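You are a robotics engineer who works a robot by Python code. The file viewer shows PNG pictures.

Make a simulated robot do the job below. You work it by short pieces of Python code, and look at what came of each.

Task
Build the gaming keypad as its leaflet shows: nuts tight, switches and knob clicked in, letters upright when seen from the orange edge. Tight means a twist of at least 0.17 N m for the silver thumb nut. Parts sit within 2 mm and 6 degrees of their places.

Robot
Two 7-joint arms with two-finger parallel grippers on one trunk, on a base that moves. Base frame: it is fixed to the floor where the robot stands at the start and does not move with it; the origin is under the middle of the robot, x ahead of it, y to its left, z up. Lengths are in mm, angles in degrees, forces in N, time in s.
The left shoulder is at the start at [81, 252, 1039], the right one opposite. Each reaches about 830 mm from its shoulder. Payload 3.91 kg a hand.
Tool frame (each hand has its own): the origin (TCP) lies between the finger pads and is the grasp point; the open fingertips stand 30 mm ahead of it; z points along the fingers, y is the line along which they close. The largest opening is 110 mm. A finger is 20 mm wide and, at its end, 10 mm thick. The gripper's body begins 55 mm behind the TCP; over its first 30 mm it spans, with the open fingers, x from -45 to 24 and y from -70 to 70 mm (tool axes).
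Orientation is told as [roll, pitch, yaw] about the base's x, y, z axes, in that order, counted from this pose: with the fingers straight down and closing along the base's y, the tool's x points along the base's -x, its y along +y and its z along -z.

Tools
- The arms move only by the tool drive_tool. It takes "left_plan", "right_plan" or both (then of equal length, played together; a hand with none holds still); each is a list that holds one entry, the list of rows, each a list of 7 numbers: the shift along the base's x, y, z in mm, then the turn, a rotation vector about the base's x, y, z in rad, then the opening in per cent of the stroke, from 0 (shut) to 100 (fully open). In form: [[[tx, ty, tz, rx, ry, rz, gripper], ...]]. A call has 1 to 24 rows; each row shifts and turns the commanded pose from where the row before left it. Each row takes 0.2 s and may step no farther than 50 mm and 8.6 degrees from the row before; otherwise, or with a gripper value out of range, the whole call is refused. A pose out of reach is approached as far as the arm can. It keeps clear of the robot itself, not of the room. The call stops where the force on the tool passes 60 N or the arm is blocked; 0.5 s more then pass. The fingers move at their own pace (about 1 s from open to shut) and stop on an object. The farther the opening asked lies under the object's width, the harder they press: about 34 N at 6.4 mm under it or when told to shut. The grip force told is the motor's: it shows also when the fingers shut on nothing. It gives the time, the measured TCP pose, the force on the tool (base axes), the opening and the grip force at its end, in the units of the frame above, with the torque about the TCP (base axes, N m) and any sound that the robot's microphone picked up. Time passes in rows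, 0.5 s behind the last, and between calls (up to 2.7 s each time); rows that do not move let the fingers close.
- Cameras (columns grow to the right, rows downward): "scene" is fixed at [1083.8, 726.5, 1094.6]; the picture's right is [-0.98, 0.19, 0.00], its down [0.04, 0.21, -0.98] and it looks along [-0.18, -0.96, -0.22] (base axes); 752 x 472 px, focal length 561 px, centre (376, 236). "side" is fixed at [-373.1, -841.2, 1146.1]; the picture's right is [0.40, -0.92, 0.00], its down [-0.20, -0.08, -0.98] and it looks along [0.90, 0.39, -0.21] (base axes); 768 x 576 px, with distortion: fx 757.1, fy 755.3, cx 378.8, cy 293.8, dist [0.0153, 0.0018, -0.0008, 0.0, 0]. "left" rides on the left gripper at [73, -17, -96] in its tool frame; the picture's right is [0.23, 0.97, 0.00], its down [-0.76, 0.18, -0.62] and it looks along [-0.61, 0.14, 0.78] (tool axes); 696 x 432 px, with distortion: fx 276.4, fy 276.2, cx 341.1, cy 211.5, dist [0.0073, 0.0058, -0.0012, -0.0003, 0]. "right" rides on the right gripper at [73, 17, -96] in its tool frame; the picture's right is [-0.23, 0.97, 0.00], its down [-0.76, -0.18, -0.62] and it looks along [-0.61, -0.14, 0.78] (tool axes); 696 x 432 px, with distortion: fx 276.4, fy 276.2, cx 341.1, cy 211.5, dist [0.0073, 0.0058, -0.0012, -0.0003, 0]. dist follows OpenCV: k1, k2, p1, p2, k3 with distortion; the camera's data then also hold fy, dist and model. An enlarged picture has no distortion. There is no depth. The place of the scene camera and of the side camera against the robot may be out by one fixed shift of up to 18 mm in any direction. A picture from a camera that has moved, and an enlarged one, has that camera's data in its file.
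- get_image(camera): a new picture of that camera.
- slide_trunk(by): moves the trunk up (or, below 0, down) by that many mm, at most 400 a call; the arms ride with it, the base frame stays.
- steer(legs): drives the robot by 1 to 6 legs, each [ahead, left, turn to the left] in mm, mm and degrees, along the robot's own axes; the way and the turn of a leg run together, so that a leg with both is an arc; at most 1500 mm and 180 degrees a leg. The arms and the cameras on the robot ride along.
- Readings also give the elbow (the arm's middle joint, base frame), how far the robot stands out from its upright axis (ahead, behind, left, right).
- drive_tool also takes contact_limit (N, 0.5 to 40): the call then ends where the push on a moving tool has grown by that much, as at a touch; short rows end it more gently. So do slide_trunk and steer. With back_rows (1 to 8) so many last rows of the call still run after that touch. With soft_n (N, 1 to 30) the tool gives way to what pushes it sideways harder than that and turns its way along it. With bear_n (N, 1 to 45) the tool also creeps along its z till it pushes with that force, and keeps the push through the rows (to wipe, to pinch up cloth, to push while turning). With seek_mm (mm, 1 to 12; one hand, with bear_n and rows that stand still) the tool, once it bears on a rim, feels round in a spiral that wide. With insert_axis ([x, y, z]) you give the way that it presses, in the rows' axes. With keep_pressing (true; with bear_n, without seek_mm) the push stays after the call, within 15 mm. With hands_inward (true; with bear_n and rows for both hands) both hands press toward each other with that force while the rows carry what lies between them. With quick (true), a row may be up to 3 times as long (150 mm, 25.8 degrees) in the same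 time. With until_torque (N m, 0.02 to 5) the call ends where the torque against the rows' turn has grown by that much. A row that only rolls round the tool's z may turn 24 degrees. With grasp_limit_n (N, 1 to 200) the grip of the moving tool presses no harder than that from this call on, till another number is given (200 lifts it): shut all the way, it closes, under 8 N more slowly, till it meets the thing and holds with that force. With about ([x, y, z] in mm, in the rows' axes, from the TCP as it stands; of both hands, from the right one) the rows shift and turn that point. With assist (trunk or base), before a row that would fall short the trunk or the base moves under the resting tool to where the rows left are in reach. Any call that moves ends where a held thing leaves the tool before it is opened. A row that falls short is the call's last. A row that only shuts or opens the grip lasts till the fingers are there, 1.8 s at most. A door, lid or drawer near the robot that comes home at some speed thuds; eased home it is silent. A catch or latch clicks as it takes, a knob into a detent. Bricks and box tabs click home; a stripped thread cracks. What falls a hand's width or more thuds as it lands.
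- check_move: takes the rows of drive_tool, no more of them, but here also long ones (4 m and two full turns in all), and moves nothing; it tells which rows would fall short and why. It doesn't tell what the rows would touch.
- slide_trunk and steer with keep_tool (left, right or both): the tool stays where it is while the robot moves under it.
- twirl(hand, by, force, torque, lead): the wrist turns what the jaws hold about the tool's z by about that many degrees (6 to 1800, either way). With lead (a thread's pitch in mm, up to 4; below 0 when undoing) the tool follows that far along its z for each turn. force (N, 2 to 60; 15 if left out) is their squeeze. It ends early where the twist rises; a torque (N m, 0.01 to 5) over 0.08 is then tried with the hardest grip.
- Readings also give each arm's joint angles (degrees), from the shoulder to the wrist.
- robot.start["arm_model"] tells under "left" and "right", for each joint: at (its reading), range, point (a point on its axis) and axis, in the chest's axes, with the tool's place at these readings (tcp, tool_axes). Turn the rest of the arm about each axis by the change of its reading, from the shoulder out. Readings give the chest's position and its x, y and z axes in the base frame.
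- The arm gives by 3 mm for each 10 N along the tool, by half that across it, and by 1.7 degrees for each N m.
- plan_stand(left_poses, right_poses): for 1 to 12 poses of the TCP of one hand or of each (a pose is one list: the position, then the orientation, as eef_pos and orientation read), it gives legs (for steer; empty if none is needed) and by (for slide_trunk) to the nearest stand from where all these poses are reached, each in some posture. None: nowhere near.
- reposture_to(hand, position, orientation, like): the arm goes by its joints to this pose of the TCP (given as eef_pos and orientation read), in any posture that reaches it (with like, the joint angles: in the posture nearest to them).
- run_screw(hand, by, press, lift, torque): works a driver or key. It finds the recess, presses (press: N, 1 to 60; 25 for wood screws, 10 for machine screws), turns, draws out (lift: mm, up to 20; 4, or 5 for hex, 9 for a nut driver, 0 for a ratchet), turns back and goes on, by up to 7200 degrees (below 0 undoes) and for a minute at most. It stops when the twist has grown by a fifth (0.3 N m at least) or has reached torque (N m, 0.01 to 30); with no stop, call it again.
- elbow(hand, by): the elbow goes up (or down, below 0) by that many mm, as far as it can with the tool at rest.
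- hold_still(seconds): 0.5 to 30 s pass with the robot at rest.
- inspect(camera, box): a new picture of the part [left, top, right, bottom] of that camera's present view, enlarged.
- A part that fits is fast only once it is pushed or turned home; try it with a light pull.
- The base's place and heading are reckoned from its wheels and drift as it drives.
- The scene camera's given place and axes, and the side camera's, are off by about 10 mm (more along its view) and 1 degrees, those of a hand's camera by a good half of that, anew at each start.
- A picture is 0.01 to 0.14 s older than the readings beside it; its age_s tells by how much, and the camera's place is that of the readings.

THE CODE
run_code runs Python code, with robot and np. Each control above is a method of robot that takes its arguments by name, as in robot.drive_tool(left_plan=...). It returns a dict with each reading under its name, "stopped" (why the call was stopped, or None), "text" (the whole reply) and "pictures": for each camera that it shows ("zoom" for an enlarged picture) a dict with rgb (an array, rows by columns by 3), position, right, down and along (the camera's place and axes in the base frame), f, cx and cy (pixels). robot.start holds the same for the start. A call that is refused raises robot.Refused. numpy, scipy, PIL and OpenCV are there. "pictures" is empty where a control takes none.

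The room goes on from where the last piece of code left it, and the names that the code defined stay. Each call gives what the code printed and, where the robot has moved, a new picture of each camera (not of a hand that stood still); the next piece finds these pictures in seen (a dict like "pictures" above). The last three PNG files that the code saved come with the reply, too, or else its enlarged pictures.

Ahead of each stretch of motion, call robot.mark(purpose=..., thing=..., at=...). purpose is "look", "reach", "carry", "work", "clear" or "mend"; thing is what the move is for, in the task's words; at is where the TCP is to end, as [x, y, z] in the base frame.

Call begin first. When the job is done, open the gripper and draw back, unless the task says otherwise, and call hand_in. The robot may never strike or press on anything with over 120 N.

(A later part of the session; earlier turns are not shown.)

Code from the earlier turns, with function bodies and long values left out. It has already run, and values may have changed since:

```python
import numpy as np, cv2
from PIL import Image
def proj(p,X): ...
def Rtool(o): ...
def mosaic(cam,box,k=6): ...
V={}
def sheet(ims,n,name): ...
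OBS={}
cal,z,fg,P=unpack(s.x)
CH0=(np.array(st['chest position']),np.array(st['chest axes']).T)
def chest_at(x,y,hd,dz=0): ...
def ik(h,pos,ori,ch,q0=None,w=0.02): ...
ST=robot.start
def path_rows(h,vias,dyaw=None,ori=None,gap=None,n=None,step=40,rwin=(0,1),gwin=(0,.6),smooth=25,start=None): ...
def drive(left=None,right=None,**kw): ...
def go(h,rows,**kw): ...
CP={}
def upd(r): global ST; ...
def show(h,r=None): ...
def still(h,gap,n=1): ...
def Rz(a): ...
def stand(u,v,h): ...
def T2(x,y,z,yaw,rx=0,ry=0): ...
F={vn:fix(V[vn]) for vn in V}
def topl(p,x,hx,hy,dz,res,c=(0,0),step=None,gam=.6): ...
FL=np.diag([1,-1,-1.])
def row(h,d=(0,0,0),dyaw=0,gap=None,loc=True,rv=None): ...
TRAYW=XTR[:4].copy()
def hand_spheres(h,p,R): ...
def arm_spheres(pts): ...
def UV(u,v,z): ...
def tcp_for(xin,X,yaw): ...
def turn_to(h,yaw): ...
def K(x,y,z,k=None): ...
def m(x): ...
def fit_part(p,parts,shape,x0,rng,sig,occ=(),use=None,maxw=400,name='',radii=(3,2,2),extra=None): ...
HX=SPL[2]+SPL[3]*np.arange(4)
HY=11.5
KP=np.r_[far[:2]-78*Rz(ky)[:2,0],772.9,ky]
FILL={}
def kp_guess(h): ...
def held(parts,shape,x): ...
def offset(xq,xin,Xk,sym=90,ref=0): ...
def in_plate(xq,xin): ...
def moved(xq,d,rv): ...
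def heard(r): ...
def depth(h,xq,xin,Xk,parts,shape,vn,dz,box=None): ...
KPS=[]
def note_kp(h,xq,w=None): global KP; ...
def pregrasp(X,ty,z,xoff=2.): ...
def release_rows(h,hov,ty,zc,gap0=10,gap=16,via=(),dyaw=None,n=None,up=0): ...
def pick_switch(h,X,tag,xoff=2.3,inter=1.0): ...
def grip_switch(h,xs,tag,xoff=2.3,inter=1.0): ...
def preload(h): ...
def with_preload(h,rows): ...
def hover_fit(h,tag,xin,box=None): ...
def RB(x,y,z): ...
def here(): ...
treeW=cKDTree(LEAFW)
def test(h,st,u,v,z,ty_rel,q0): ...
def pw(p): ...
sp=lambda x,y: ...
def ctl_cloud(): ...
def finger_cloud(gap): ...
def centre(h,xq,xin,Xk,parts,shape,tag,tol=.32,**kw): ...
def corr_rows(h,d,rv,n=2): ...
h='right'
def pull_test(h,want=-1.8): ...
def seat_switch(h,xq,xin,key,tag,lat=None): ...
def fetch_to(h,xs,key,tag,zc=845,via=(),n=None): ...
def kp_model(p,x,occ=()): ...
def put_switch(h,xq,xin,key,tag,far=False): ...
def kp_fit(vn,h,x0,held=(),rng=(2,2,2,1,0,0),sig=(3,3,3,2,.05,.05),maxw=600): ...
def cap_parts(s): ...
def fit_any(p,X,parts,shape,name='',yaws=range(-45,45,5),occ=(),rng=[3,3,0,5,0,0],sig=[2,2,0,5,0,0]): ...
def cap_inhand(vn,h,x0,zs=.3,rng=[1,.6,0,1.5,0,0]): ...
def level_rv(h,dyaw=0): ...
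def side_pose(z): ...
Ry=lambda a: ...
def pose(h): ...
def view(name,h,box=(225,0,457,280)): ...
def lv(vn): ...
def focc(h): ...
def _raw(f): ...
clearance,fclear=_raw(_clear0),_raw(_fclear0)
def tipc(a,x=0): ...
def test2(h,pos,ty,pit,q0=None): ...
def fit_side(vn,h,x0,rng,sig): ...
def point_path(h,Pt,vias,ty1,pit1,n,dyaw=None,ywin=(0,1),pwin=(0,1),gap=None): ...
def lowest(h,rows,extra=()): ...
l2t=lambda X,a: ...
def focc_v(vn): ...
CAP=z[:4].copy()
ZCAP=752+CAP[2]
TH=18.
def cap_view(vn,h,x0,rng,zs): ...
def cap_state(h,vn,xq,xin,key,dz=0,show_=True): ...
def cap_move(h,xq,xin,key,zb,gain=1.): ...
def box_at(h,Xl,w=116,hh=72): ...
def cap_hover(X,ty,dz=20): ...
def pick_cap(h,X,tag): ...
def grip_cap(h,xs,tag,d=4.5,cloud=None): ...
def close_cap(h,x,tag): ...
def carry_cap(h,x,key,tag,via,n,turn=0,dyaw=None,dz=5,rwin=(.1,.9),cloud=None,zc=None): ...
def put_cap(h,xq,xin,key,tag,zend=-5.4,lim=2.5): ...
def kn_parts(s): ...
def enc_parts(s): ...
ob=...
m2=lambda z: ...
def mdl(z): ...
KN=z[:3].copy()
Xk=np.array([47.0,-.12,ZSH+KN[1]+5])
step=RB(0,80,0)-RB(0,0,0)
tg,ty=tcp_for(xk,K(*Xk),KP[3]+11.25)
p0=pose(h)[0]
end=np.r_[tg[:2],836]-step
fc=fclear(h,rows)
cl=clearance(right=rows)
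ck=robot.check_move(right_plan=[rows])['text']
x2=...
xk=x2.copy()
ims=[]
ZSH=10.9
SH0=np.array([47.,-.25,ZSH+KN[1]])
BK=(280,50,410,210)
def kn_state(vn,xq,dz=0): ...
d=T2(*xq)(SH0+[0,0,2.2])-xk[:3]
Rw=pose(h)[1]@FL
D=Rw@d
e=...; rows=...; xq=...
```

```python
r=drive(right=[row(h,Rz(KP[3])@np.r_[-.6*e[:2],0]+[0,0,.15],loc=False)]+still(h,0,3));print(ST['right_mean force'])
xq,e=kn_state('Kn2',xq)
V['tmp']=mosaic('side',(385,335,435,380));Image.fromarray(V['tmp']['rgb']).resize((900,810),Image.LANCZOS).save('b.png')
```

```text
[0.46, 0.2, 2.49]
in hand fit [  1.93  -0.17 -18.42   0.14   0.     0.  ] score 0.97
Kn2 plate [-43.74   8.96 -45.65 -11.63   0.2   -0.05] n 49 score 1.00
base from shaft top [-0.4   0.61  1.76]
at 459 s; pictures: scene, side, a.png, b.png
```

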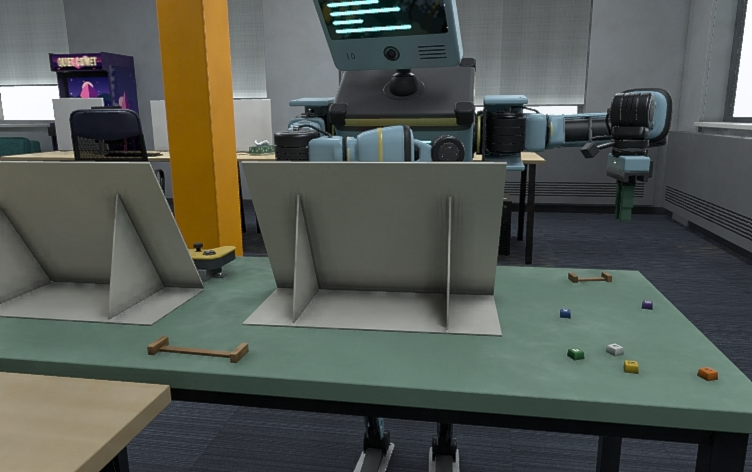

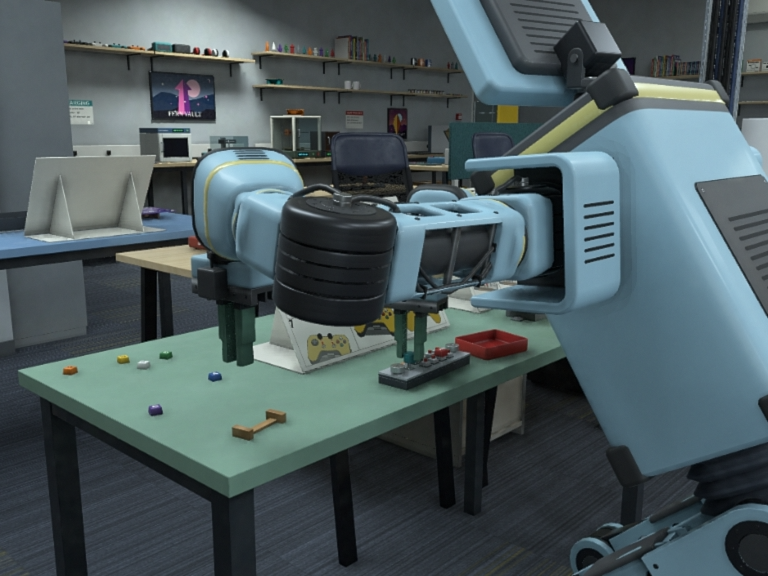

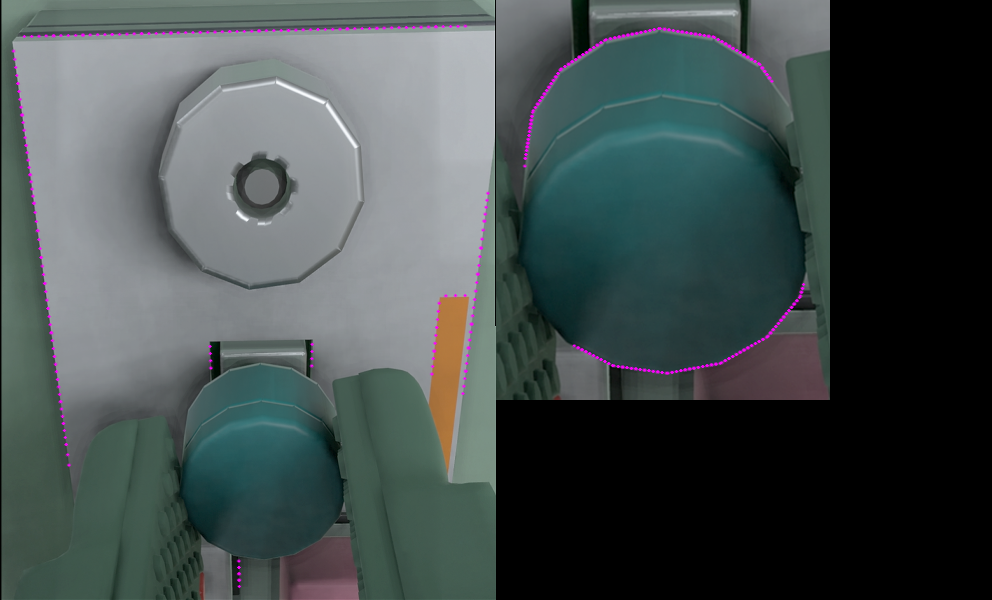

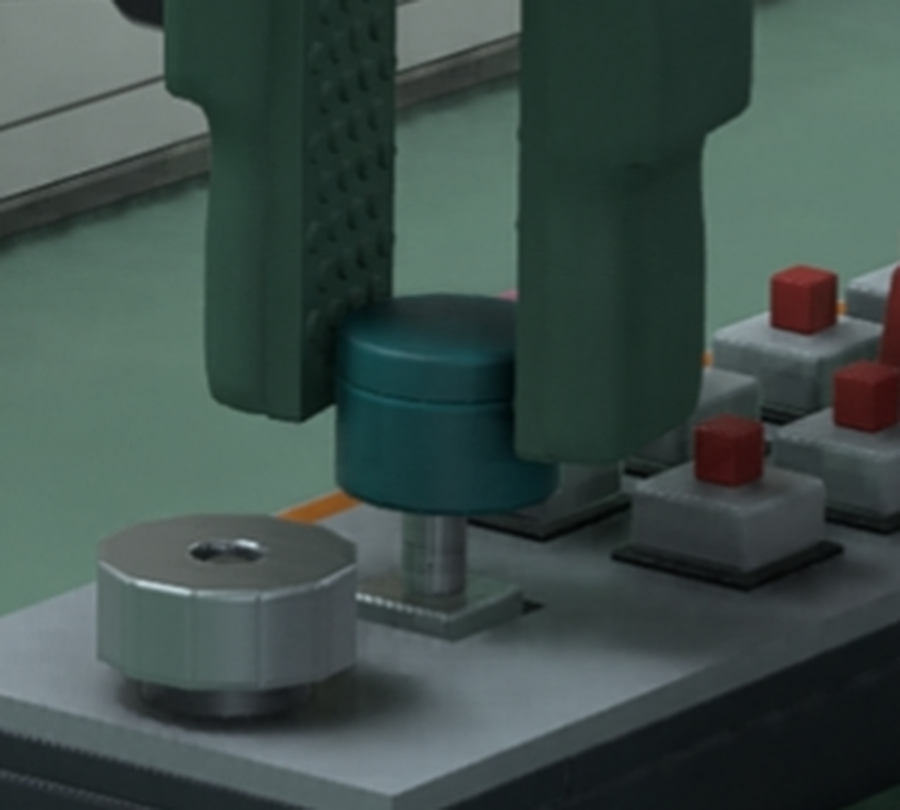

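```python
SH0=np.array([47.6,-.35,12.6+KN[1]])
r=drive(right=[row(h,Rz(KP[3])@np.array([.45,-.15,0]),loc=False)]*2+still(h,0,3));print(ST['right_mean force'])
xq,e=kn_state('Kn3',xq)
V['tmp']=mosaic('side',(385,335,435,380));Image.fromarray(V['tmp']['rgb']).resize((900,810),Image.LANCZOS).save('b.png')
```

```text
[-0.05, 0.02, 0.87]
in hand fit [  1.93  -0.16 -18.42   0.11   0.     0.  ] score 0.96
Kn3 plate [-43.81   9.79 -45.7  -11.63  -0.01   0.04] n 50 score 1.00
base from shaft top [-0.81 -0.19  0.19]
at 460 s; pictures: scene, side, a.png, b.png
```

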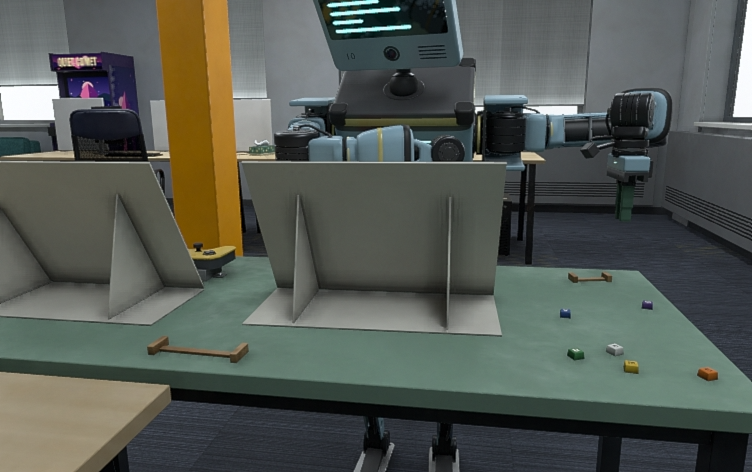

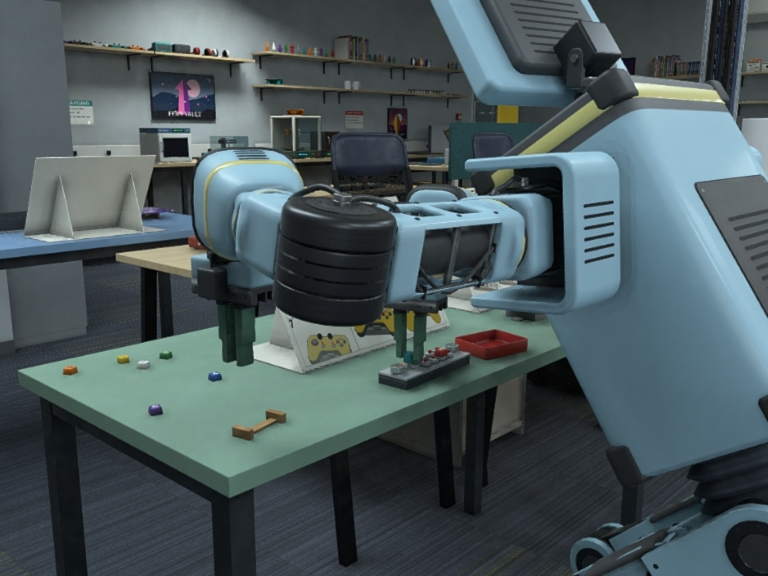

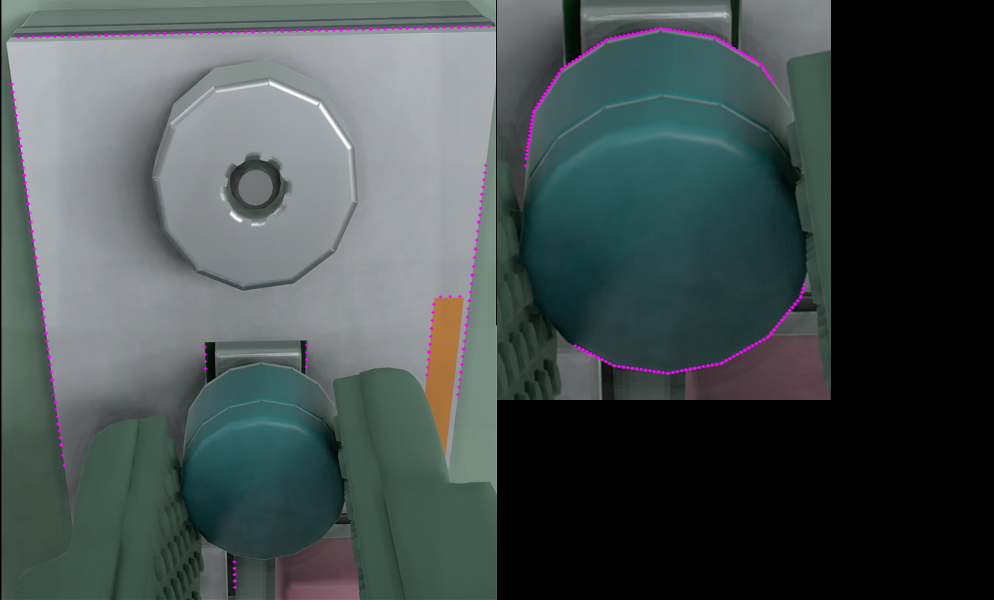

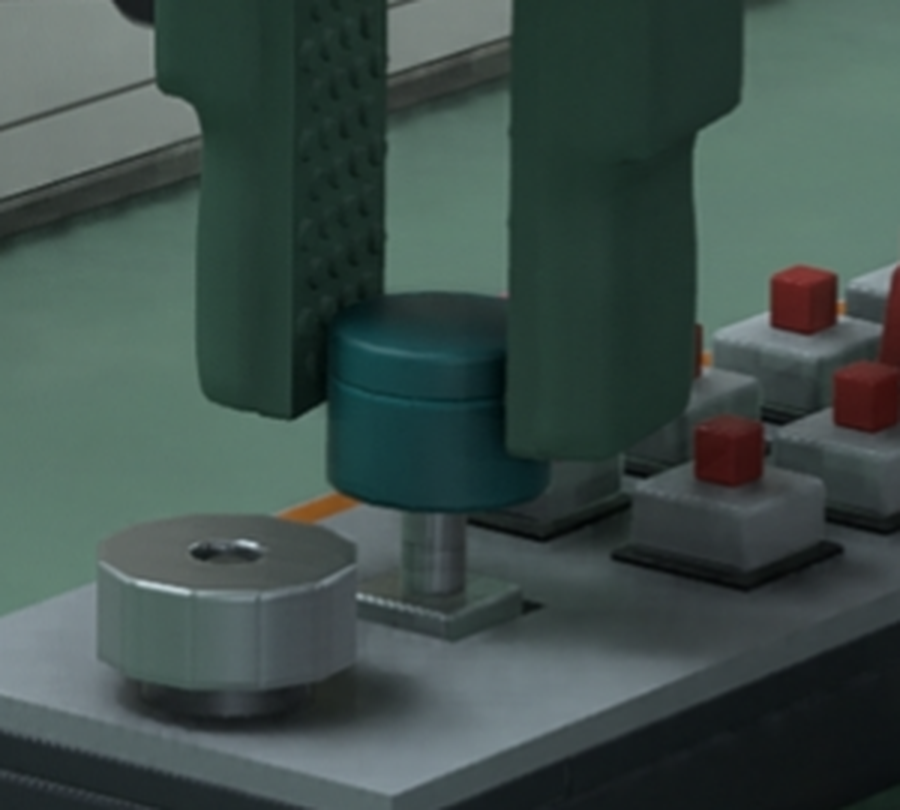

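```python
z0=pose(h)[0][2];rows=[row(h,Rz(KP[3])@np.array([.55,.1,.1]),loc=False),row(h)]+[row(h,(0,0,-.6))]*2+[row(h,(0,0,-1.3))]*9
r=go(h,rows,contact_limit=5);print(heard(r)[:1]);xq,e=kn_state('Kn4',xq,z0-pose(h)[0][2])
V['tmp']=mosaic('side',(385,335,435,380));Image.fromarray(V['tmp']['rgb']).resize((900,810),Image.LANCZOS).save('b.png')
```

```text
STOPPED stopped in row 13 (right hand): the force on the tool changed by as much as was asked; the commanded pose now lies on the row's line, as far along as the tool got
right t 463.3 pos [ 714.44 -413.99  808.53] ori [ 0.09  0.04 -4.63] F [-0.9, -0.1, 0.0] T [0.0, 0.04, -0.01] gap 19.9 23.0 q [117.9, -5.8, -91.4, 96.2, -95.8, 89.8, -3.8] elbow [1012.2, -487.3, 1003.7] | stopped: stopped in row 13 (right hand): the force on the tool changed by as much as was asked; the commanded pose now lies on the row's line, as far along as the tool got
['heard: snap']
in hand fit [  1.91  -0.16 -18.41  -0.2    0.     0.  ] score 0.99
Kn4 plate [-44.7    9.65 -35.85 -11.62   0.08   0.06] n 37 score 1.00
base from shaft top [ 0.01  0.16 -9.64]
at 463 s; pictures: scene, right, side, a.png, b.png
```

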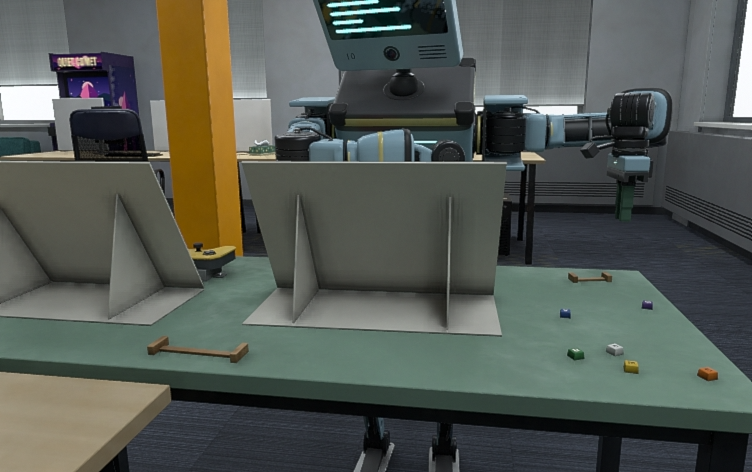

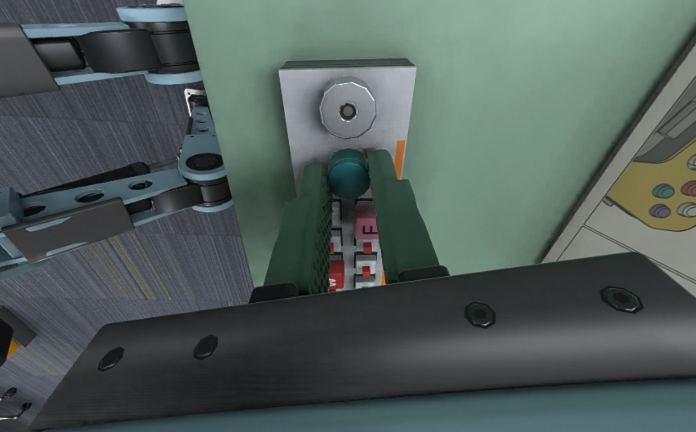

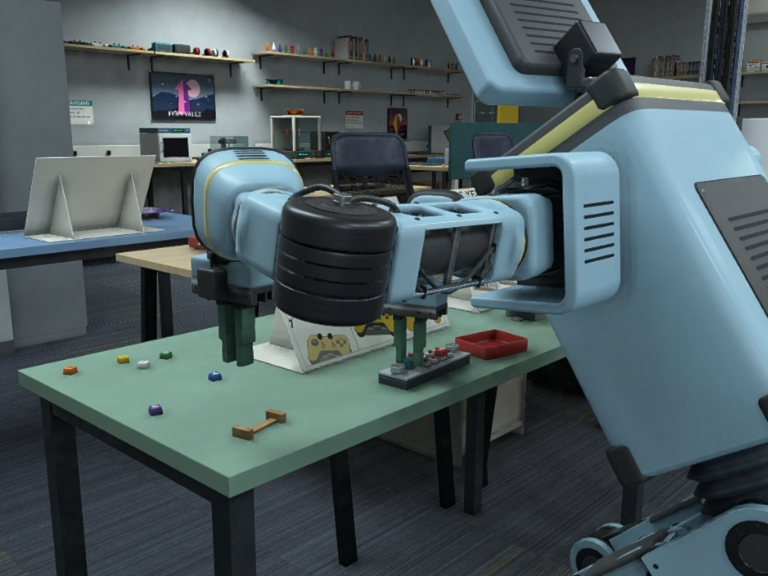

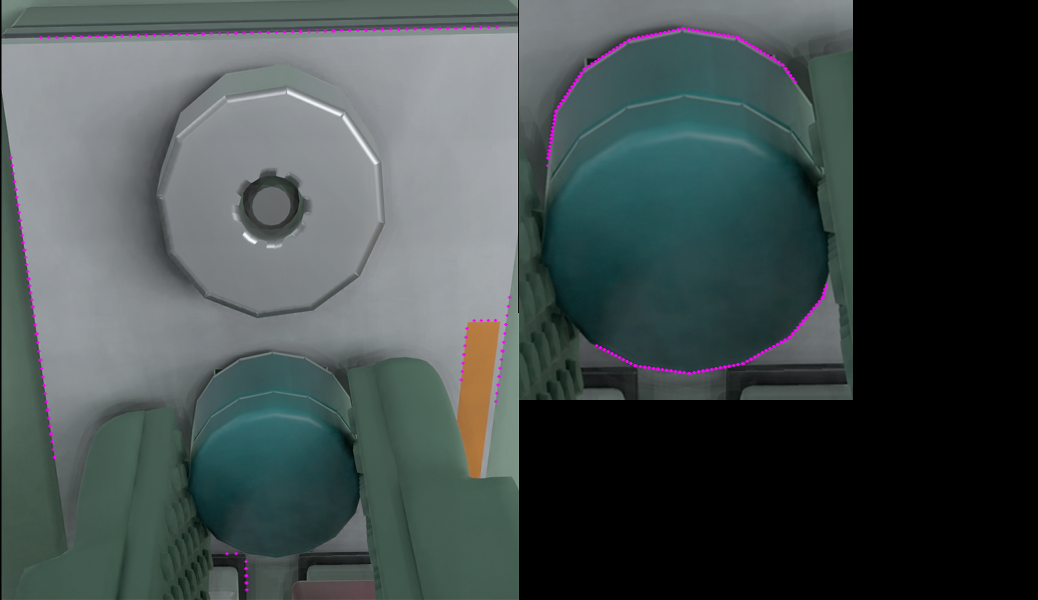

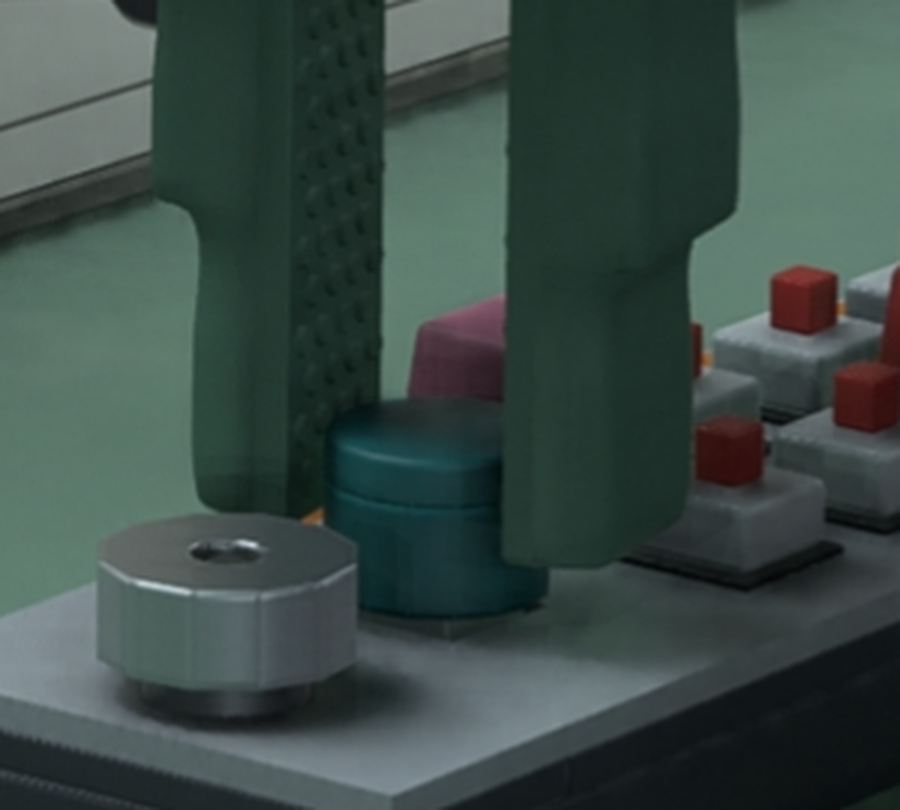

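```python
robot.mark(purpose='work',thing='teal knob',at=list(map(float,pose(h)[0]+[0,0,1])))
F_=pull_test(h);xq,e=kn_state('Kn5',xq);FILL['knob']='knob';note_kp(h,xq);print(KP)
```

```text
pull 1.2 [-0.16, 0.79, -1.37] []
pull 1.7 [0.05, -1.09, -2.47] []
in hand fit [  1.95  -0.15 -18.41  -0.26   0.     0.  ] score 0.99
Kn5 plate [-44.68   9.5  -36.63 -11.57  -0.02  -0.07] n 36 score 1.00
base from shaft top [ 0.04  0.25 -8.96]
[ 759.17 -426.14  772.83  163.72]
at 465 s; pictures: scene, side, a.png
```

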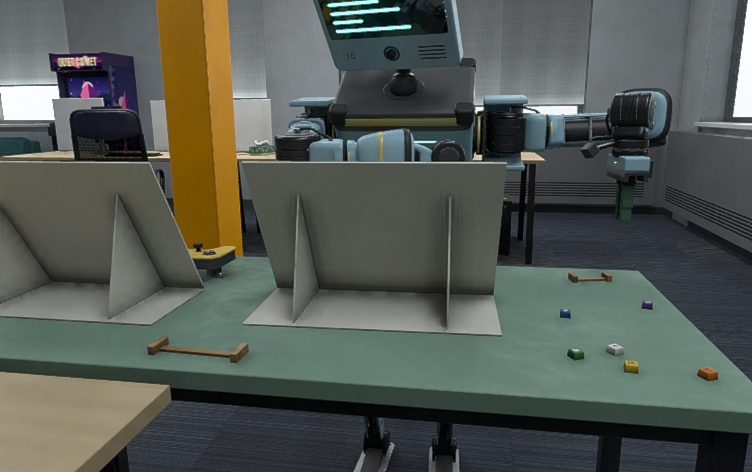

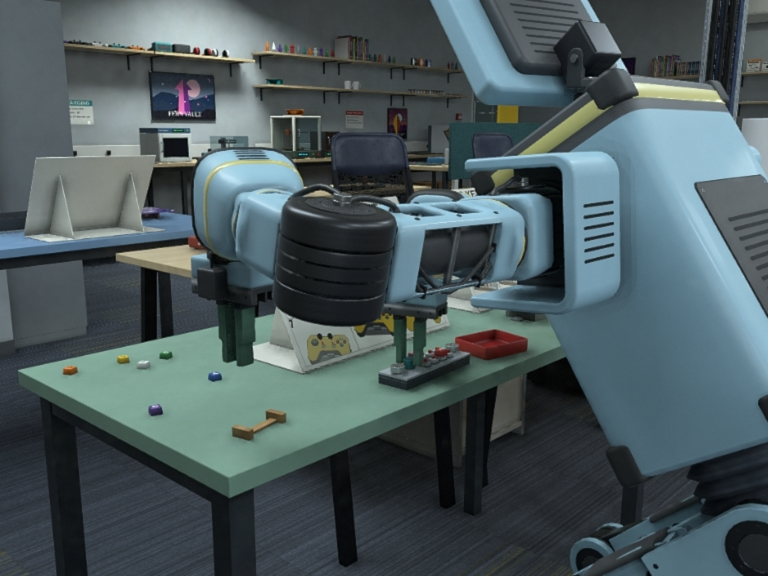

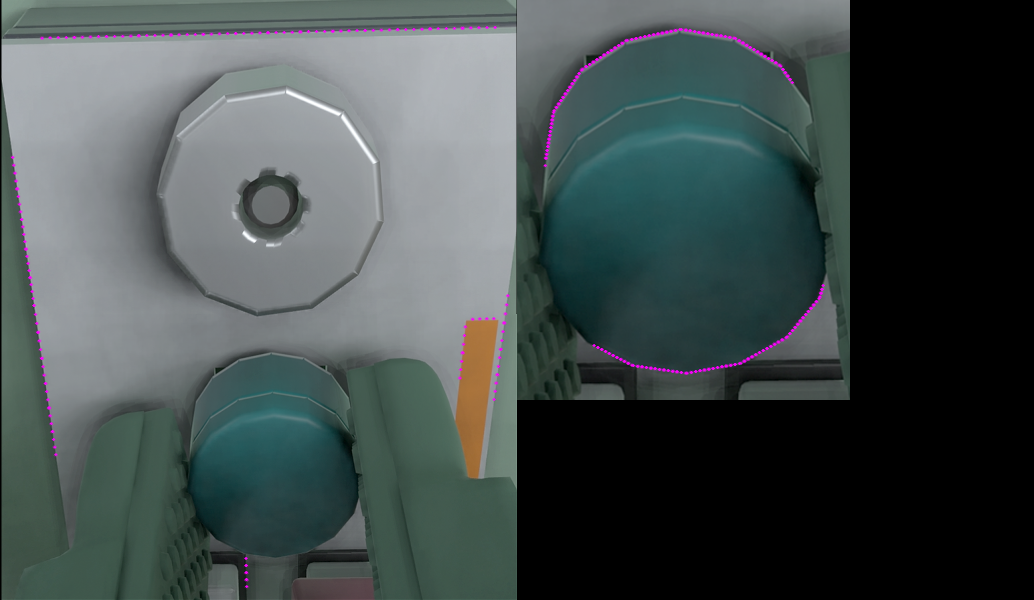

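```python
r=drive(right=[row(h,(0,0,-1.0))]*2+still(h,0,3));print(ST['right_mean force'],heard(r))
xq,e=kn_state('Kn6',xq)
V['tmp']=mosaic('side',(385,335,435,380));Image.fromarray(V['tmp']['rgb']).resize((900,810),Image.LANCZOS).save('b.png')
```

```text
[-0.49, 0.04, 1.02] []
in hand fit [  1.93  -0.16 -18.41  -0.27   0.     0.  ] score 0.99
Kn6 plate [-44.69   9.62 -35.85 -11.61   0.05   0.05] n 32 score 1.00
base from shaft top [ 0.02  0.17 -9.65]
at 466 s; pictures: scene, side, a.png, b.png
```

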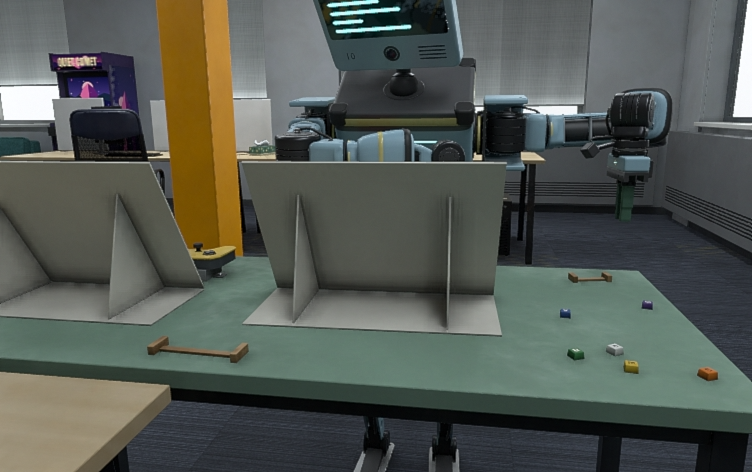

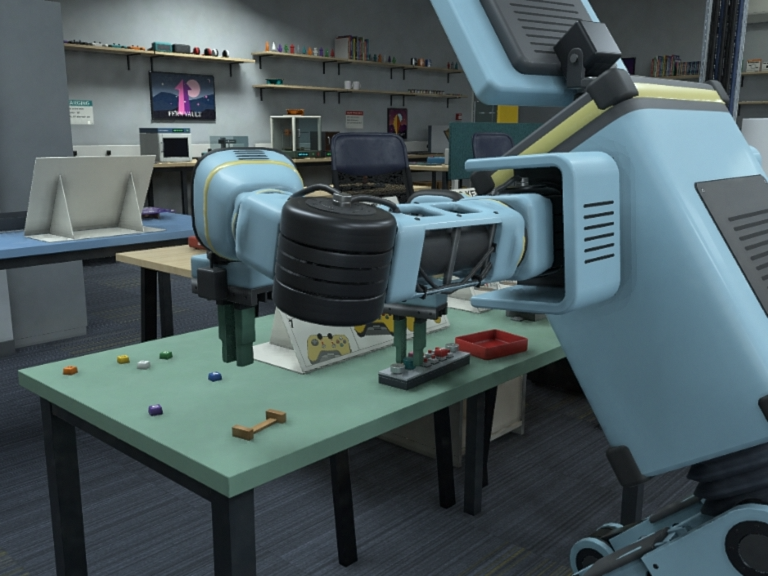

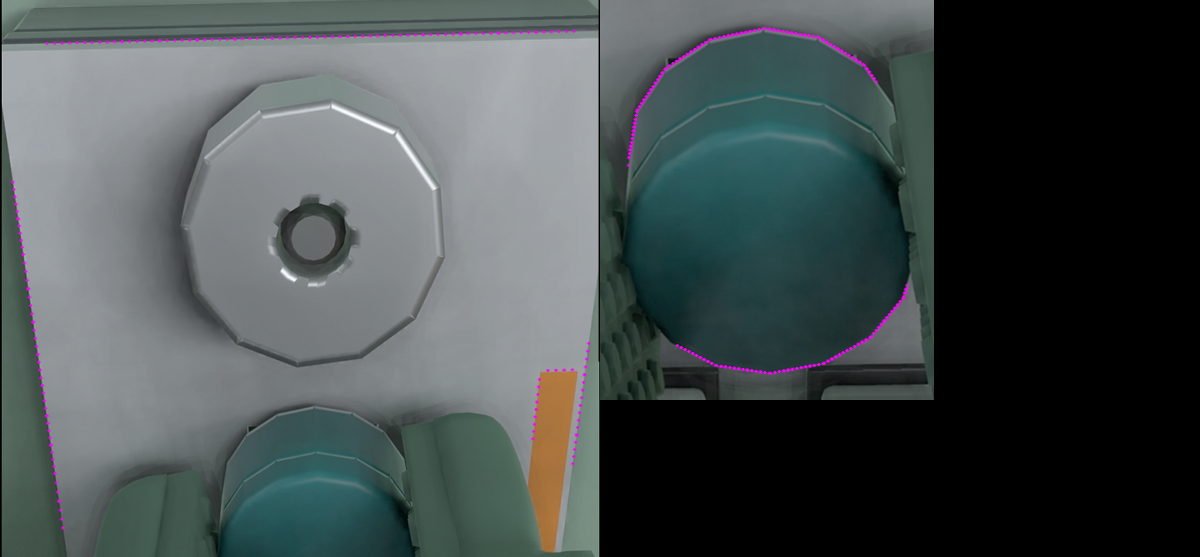

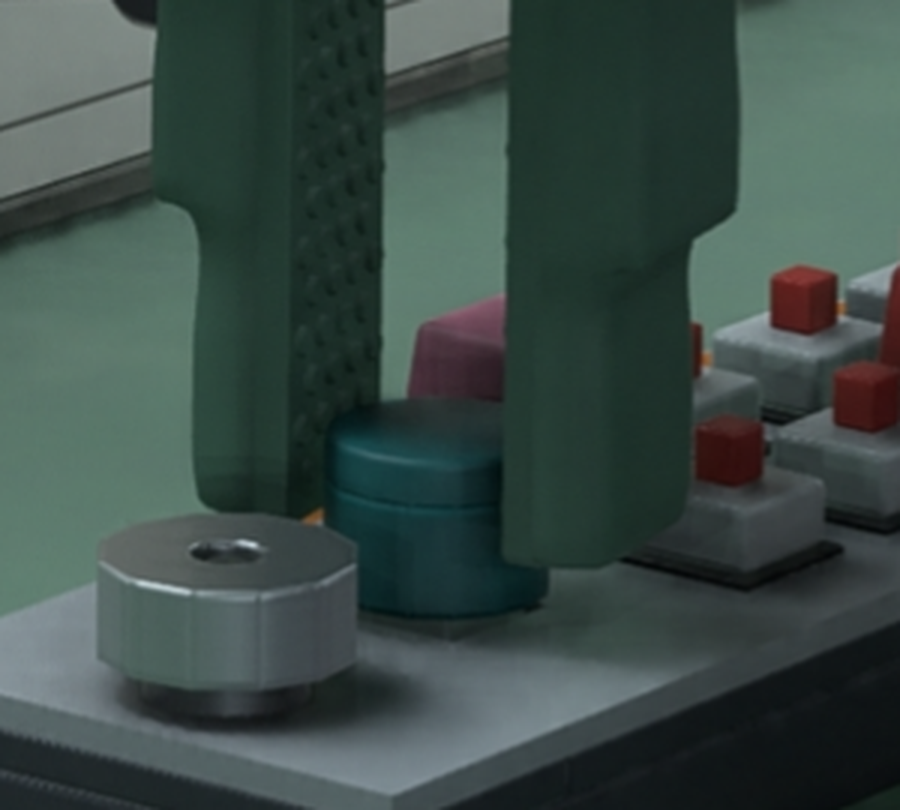

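```python
FILL['knob']='knob'
ims=[];CY={}
for nm in 'QERASD':
    X=np.r_[P[nm][:2],ZCAP];res=[]
    for vn in('L0','R0'):
        p=F[vn];c=proj(p,X)[0];H_,W_=p['rgb'].shape[:2]
        if 60<c[0]<W_-60 and 60<c[1]<H_-60 and (nm,vn) in OBS:
            x,im=fit_any(p,X,cap_parts,CAP,nm+vn,yaws=range(-45,45,10));res.append((vn,x));break
    if not res: x,im=fit_any(F['sd0'],X,cap_parts,CAP,nm+'sd',yaws=range(-45,45,10));res.append(('sd0',x))
    vn,x=res[0];CY[nm]=x;t=topl(F[vn],x[:4],13,13,0,.1);cv2.putText(t,'%s %.0f'%(nm,x[3]),(5,20),0,.6,(255,255,0),2);ims.append(t)
sheet(ims,6,'a.png')
```

```text
QL0 fit [623.36  26.11 763.18  13.85   0.     0.  ] score 0.82
EL0 fit [633.95  80.48 763.18 -28.42   0.     0.  ] score 1.00
RR0 fit [685.28  28.62 763.18   6.91   0.     0.  ] score 1.00
AL0 fit [ 620.54 -123.42  763.18  -27.04    0.      0.  ] score 1.00
SL0 fit [549.19 117.42 763.18   6.15   0.     0.  ] score 1.00
DR0 fit [ 458.2  -136.06  763.18  -36.27    0.      0.  ] score 1.00
at 466 s; pictures: a.png
```

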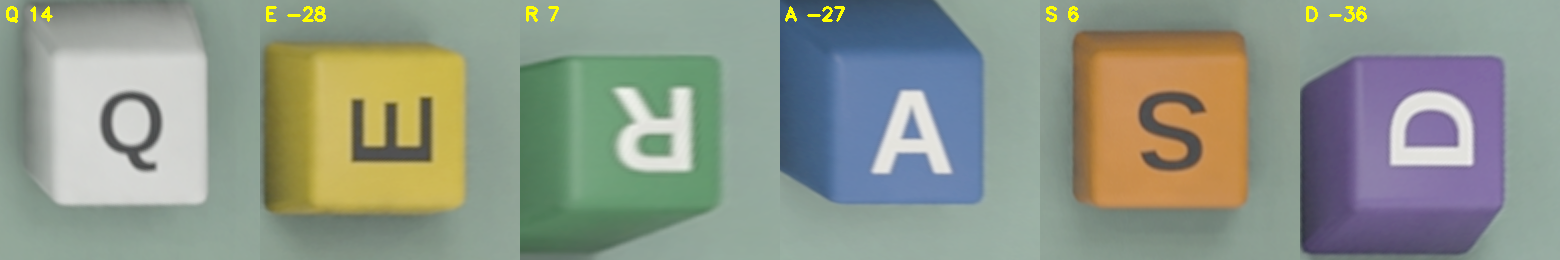

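```python
CYAW=dict(Q=13.85,E=61.6,R=186.9,A=-27.0,S=6.15,D=53.7);KEY=dict(Q=(0,1),E=(2,1),R=(3,1),A=(0,-1),S=(1,-1),D=(2,-1))
HOME=np.r_[TRAYW[:2],772.6,-15.0]
def test3(st,pos,ty,pit,j7):
    ch=chest_at(*st,dz=ST['chest position'][2]-CH0[0][2]);R=Rtool([0,0,ty])@Ry(pit);q0=[112,30,-86,110,-98,88,j7]
    q,e,pts=ik('right',pos,R,ch,q0);S=np.r_[hand_spheres('right',np.array(pos),R),arm_spheres(pts)];d=treeW.query(S[:,:3])[0]-S[:,3]
    return '%s e%.0f c%.0f'%(q.round().astype(int).tolist(),e,d.min())
for st in (stand(375,-315,-90),):
    for nm in 'SQERAD':
        for turn in(0,90):
            ty=CYAW[nm]+180-turn;rel=(ty-st[2]+180)%360-180;j7=(-20-(rel+90)+180)%360-180
            pk=np.r_[P[nm][:2],ZCAP-3.3]-Rz(ty+180)@tipc(TH,-10);ty2=HOME[3]+180-turn;pl=K(HX[KEY[nm][0]],KEY[nm][1]*HY,15,HOME)-Rz(ty2+180)@tipc(TH,-10)
            print(nm,turn,'pick',test3(st,pk,ty,TH,j7),'| put',test3(st,pl,ty2,TH,5+turn))
    print('set down',test3(st,K(0,0,13,HOME),HOME[3]+180,0,5))
```

```text
S 0 pick [107, 77, -84, 120, -81, 78, -74] e0 c252 | put [110, 13, -84, 112, -102, 80, 3] e0 c73
S 90 pick [108, 84, -88, 137, -110, 66, 31] e0 c262 | put [118, 2, -92, 113, -113, 95, 106] e0 c102
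Q 0 pick [107, 55, -80, 110, -83, 83, -70] e0 c149 | put [110, 17, -84, 119, -103, 80, 6] e0 c94
Q 90 pick [108, 61, -84, 128, -111, 73, 35] e0 c144 | put [118, 5, -92, 120, -114, 97, 110] e0 c117
E 0 pick [110, 54, -85, 117, -83, 94, -108] e0 c134 | put [110, 9, -84, 113, -104, 80, 8] e0 c100
E 90 pick [106, 68, -83, 130, -95, 70, -20] e0 c169 | put [118, -3, -93, 113, -113, 96, 110] e0 c113
R 0 pick [116, 35, -94, 122, -109, 102, 150] e0 c85 | put [110, 5, -85, 110, -104, 80, 9] e0 c104
R 90 pick [113, 36, -89, 107, -86, 101, -134] e0 c39 | put [118, -6, -93, 109, -113, 96, 110] e0 c109
A 0 pick [109, 37, -78, 83, -91, 77, -39] e0 c46 | put [110, 17, -83, 115, -101, 80, 2] e0 c72
A 90 pick [115, 36, -89, 95, -114, 80, 69] e0 c37 | put [118, 6, -92, 117, -114, 95, 106] e0 c96
D 0 pick [117, 13, -83, 11, -92, 101, -165] e7 c189 | put [110, 9, -84, 109, -102, 80, 4] e0 c79
D 90 pick [110, 40, -74, 58, -87, 80, -58] e0 c212 | put [118, -2, -92, 109, -113, 95, 106] e0 c103
set down [113, -1, -91, 100, -101, 91, 7] e0 c94
at 466 s; pictures: none, as the robot has not moved
```

```python
import inspect as _ins, types
fs=[k for k,v in globals().items() if isinstance(v,types.FunctionType) and not k.startswith('_')]
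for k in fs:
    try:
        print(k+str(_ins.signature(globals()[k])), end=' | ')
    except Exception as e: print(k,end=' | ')
print()
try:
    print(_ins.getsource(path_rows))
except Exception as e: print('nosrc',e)
from PIL import Image
r=robot.get_image(camera='right')
Image.fromarray(r['pictures']['right']['rgb']).save('a.png')
r=robot.get_image(camera='scene')
Image.fromarray(r['pictures']['scene']['rgb']).save('b.png')
print(r['text'][:1500])
```

```text
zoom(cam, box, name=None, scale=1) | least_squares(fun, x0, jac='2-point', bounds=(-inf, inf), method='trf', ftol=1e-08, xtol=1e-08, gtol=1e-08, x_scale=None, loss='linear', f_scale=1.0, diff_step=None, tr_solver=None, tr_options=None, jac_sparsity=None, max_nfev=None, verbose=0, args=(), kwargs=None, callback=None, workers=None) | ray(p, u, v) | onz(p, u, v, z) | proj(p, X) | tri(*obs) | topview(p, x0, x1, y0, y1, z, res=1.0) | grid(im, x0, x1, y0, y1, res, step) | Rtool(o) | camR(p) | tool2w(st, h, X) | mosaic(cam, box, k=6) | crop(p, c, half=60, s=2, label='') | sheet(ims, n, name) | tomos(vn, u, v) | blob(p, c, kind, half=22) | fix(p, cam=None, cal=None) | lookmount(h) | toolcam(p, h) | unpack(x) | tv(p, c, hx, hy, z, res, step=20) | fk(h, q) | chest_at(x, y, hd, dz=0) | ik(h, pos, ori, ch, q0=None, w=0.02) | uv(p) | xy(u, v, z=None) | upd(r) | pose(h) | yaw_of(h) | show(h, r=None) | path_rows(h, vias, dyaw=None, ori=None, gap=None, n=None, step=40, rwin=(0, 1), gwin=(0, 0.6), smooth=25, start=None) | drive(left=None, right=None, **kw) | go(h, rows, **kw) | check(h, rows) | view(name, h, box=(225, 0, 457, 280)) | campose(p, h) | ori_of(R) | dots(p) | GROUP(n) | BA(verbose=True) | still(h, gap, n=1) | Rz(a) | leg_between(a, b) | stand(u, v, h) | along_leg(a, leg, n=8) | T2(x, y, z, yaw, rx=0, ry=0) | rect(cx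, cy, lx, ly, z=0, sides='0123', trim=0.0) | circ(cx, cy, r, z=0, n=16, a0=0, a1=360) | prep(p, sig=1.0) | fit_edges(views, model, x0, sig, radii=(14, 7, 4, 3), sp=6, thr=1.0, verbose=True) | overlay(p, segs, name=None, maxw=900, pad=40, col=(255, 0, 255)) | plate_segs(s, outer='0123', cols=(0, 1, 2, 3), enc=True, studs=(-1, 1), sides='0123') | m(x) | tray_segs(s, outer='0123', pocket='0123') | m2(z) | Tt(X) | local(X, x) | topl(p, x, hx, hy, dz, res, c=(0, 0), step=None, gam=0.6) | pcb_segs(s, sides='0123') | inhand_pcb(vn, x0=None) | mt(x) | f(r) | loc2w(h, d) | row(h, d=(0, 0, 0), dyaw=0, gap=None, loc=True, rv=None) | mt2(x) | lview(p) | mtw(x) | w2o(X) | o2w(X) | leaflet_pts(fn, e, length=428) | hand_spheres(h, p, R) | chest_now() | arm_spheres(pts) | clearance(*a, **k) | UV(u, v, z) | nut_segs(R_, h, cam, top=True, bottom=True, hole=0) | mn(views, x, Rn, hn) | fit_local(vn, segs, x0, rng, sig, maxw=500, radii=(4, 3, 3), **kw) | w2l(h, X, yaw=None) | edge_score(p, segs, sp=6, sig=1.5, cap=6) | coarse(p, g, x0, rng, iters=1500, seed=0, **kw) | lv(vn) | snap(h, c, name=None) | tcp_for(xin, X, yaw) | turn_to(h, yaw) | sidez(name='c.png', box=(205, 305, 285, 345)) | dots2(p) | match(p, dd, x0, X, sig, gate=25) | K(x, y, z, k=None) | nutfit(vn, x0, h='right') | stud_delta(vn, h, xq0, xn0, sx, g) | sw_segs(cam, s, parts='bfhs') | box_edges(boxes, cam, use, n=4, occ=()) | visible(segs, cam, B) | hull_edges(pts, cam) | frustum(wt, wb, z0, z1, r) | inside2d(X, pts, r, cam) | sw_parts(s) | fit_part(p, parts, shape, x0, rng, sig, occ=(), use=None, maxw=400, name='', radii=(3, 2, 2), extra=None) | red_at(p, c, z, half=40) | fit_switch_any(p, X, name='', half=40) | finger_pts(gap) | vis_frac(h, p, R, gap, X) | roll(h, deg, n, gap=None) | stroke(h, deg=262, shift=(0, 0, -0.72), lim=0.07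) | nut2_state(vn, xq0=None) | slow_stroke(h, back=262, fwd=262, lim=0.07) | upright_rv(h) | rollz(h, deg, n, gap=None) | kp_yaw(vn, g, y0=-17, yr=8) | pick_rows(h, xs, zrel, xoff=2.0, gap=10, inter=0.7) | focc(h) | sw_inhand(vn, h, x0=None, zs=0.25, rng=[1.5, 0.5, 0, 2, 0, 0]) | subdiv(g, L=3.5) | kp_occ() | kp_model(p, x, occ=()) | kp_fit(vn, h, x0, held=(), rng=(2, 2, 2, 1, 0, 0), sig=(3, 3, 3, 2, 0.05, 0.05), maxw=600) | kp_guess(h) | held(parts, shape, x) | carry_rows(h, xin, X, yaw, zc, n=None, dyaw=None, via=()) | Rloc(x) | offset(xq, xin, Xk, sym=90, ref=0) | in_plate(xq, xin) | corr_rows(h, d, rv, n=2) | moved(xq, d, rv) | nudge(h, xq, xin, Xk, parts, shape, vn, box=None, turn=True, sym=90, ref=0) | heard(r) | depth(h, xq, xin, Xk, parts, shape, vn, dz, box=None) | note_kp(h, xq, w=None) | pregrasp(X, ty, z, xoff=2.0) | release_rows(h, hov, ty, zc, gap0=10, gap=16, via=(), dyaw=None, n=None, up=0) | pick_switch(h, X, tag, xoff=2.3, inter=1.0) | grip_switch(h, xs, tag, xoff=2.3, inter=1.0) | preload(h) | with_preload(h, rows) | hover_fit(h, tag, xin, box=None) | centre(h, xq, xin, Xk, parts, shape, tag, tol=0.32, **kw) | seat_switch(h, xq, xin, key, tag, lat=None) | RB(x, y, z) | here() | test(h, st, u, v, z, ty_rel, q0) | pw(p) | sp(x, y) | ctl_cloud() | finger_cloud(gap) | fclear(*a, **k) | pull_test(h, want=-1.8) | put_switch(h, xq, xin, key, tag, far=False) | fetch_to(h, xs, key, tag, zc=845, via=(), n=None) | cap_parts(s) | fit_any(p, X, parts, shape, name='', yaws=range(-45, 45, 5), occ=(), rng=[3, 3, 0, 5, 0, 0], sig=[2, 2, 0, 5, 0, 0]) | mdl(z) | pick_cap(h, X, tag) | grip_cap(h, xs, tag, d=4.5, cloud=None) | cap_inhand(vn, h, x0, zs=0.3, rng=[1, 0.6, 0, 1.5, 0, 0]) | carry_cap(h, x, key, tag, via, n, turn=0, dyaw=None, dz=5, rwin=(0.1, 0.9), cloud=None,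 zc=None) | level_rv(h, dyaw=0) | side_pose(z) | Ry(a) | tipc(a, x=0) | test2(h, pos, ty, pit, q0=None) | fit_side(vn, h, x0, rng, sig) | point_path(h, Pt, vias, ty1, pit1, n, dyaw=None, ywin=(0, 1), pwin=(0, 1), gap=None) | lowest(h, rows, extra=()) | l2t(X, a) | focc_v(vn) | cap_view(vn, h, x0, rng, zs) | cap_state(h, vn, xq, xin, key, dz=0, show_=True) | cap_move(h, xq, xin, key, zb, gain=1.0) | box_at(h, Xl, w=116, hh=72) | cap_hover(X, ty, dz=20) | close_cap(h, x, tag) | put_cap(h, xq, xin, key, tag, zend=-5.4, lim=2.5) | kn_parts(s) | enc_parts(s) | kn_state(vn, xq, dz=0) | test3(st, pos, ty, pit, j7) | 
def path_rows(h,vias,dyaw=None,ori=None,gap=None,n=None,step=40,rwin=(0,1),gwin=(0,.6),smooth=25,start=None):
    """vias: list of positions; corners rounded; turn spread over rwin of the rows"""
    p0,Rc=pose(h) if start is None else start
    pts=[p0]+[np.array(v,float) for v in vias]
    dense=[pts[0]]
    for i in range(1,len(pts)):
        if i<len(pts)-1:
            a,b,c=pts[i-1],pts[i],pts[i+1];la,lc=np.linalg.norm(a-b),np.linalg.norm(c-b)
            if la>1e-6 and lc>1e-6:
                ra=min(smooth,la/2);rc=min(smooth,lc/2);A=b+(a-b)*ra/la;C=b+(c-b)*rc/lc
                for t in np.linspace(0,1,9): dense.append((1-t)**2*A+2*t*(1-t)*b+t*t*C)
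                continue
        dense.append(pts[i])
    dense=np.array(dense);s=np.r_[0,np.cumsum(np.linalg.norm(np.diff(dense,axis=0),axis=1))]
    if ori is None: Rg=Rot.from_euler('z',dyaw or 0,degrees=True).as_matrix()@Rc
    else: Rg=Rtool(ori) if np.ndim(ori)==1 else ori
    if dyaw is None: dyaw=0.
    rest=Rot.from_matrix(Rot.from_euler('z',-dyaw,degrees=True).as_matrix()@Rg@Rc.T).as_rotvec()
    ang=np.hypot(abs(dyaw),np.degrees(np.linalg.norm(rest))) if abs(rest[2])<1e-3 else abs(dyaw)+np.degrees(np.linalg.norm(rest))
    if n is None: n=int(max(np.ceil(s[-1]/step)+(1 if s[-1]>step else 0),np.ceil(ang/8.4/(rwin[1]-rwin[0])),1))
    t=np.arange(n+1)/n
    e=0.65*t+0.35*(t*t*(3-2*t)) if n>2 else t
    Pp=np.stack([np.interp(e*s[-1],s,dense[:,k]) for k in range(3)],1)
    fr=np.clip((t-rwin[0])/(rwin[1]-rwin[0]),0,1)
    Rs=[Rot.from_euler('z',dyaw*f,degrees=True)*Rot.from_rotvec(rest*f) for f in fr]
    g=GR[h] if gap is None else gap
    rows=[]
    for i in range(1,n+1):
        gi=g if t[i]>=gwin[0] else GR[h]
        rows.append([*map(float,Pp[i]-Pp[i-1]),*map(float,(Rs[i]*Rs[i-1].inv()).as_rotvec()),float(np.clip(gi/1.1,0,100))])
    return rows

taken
at 466 s; pictures: a.png, b.png
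```

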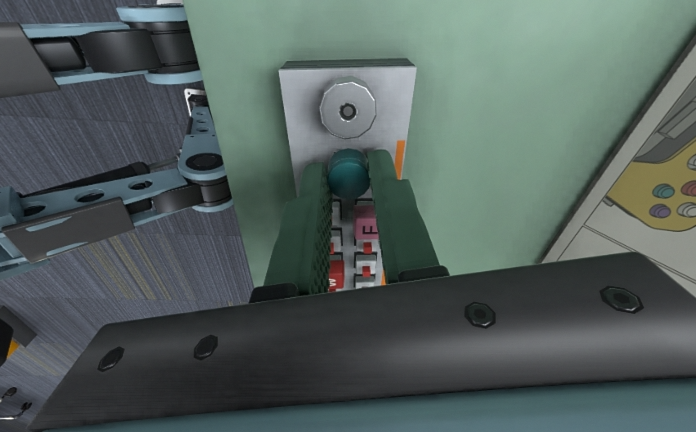

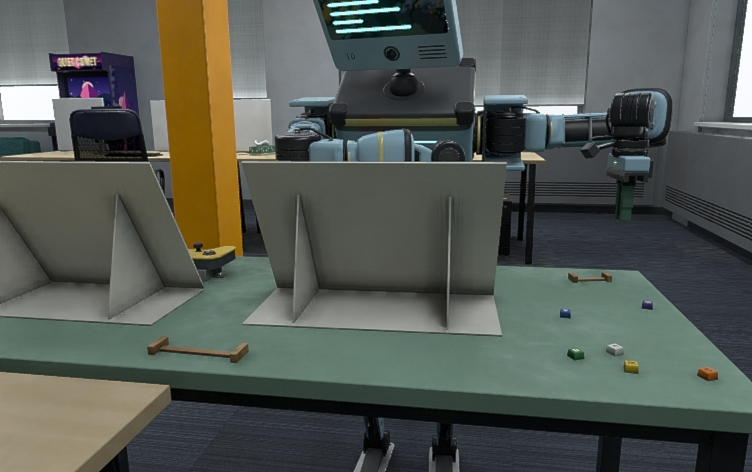

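```python
Image.fromarray(r['pictures']['scene']['rgb']).save('b.png')
```

```text
at 466 s; pictures: b.png
```

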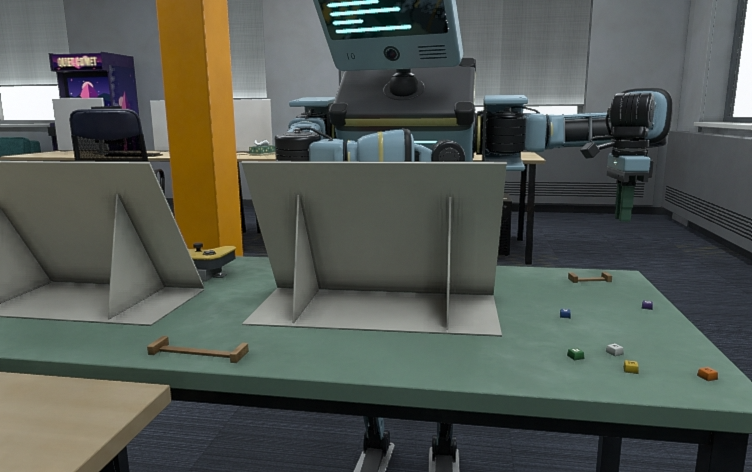

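```python
Image.fromarray(r['pictures']['scene']['rgb']).save('b.png')
```

```text
at 466 s; pictures: b.png
```

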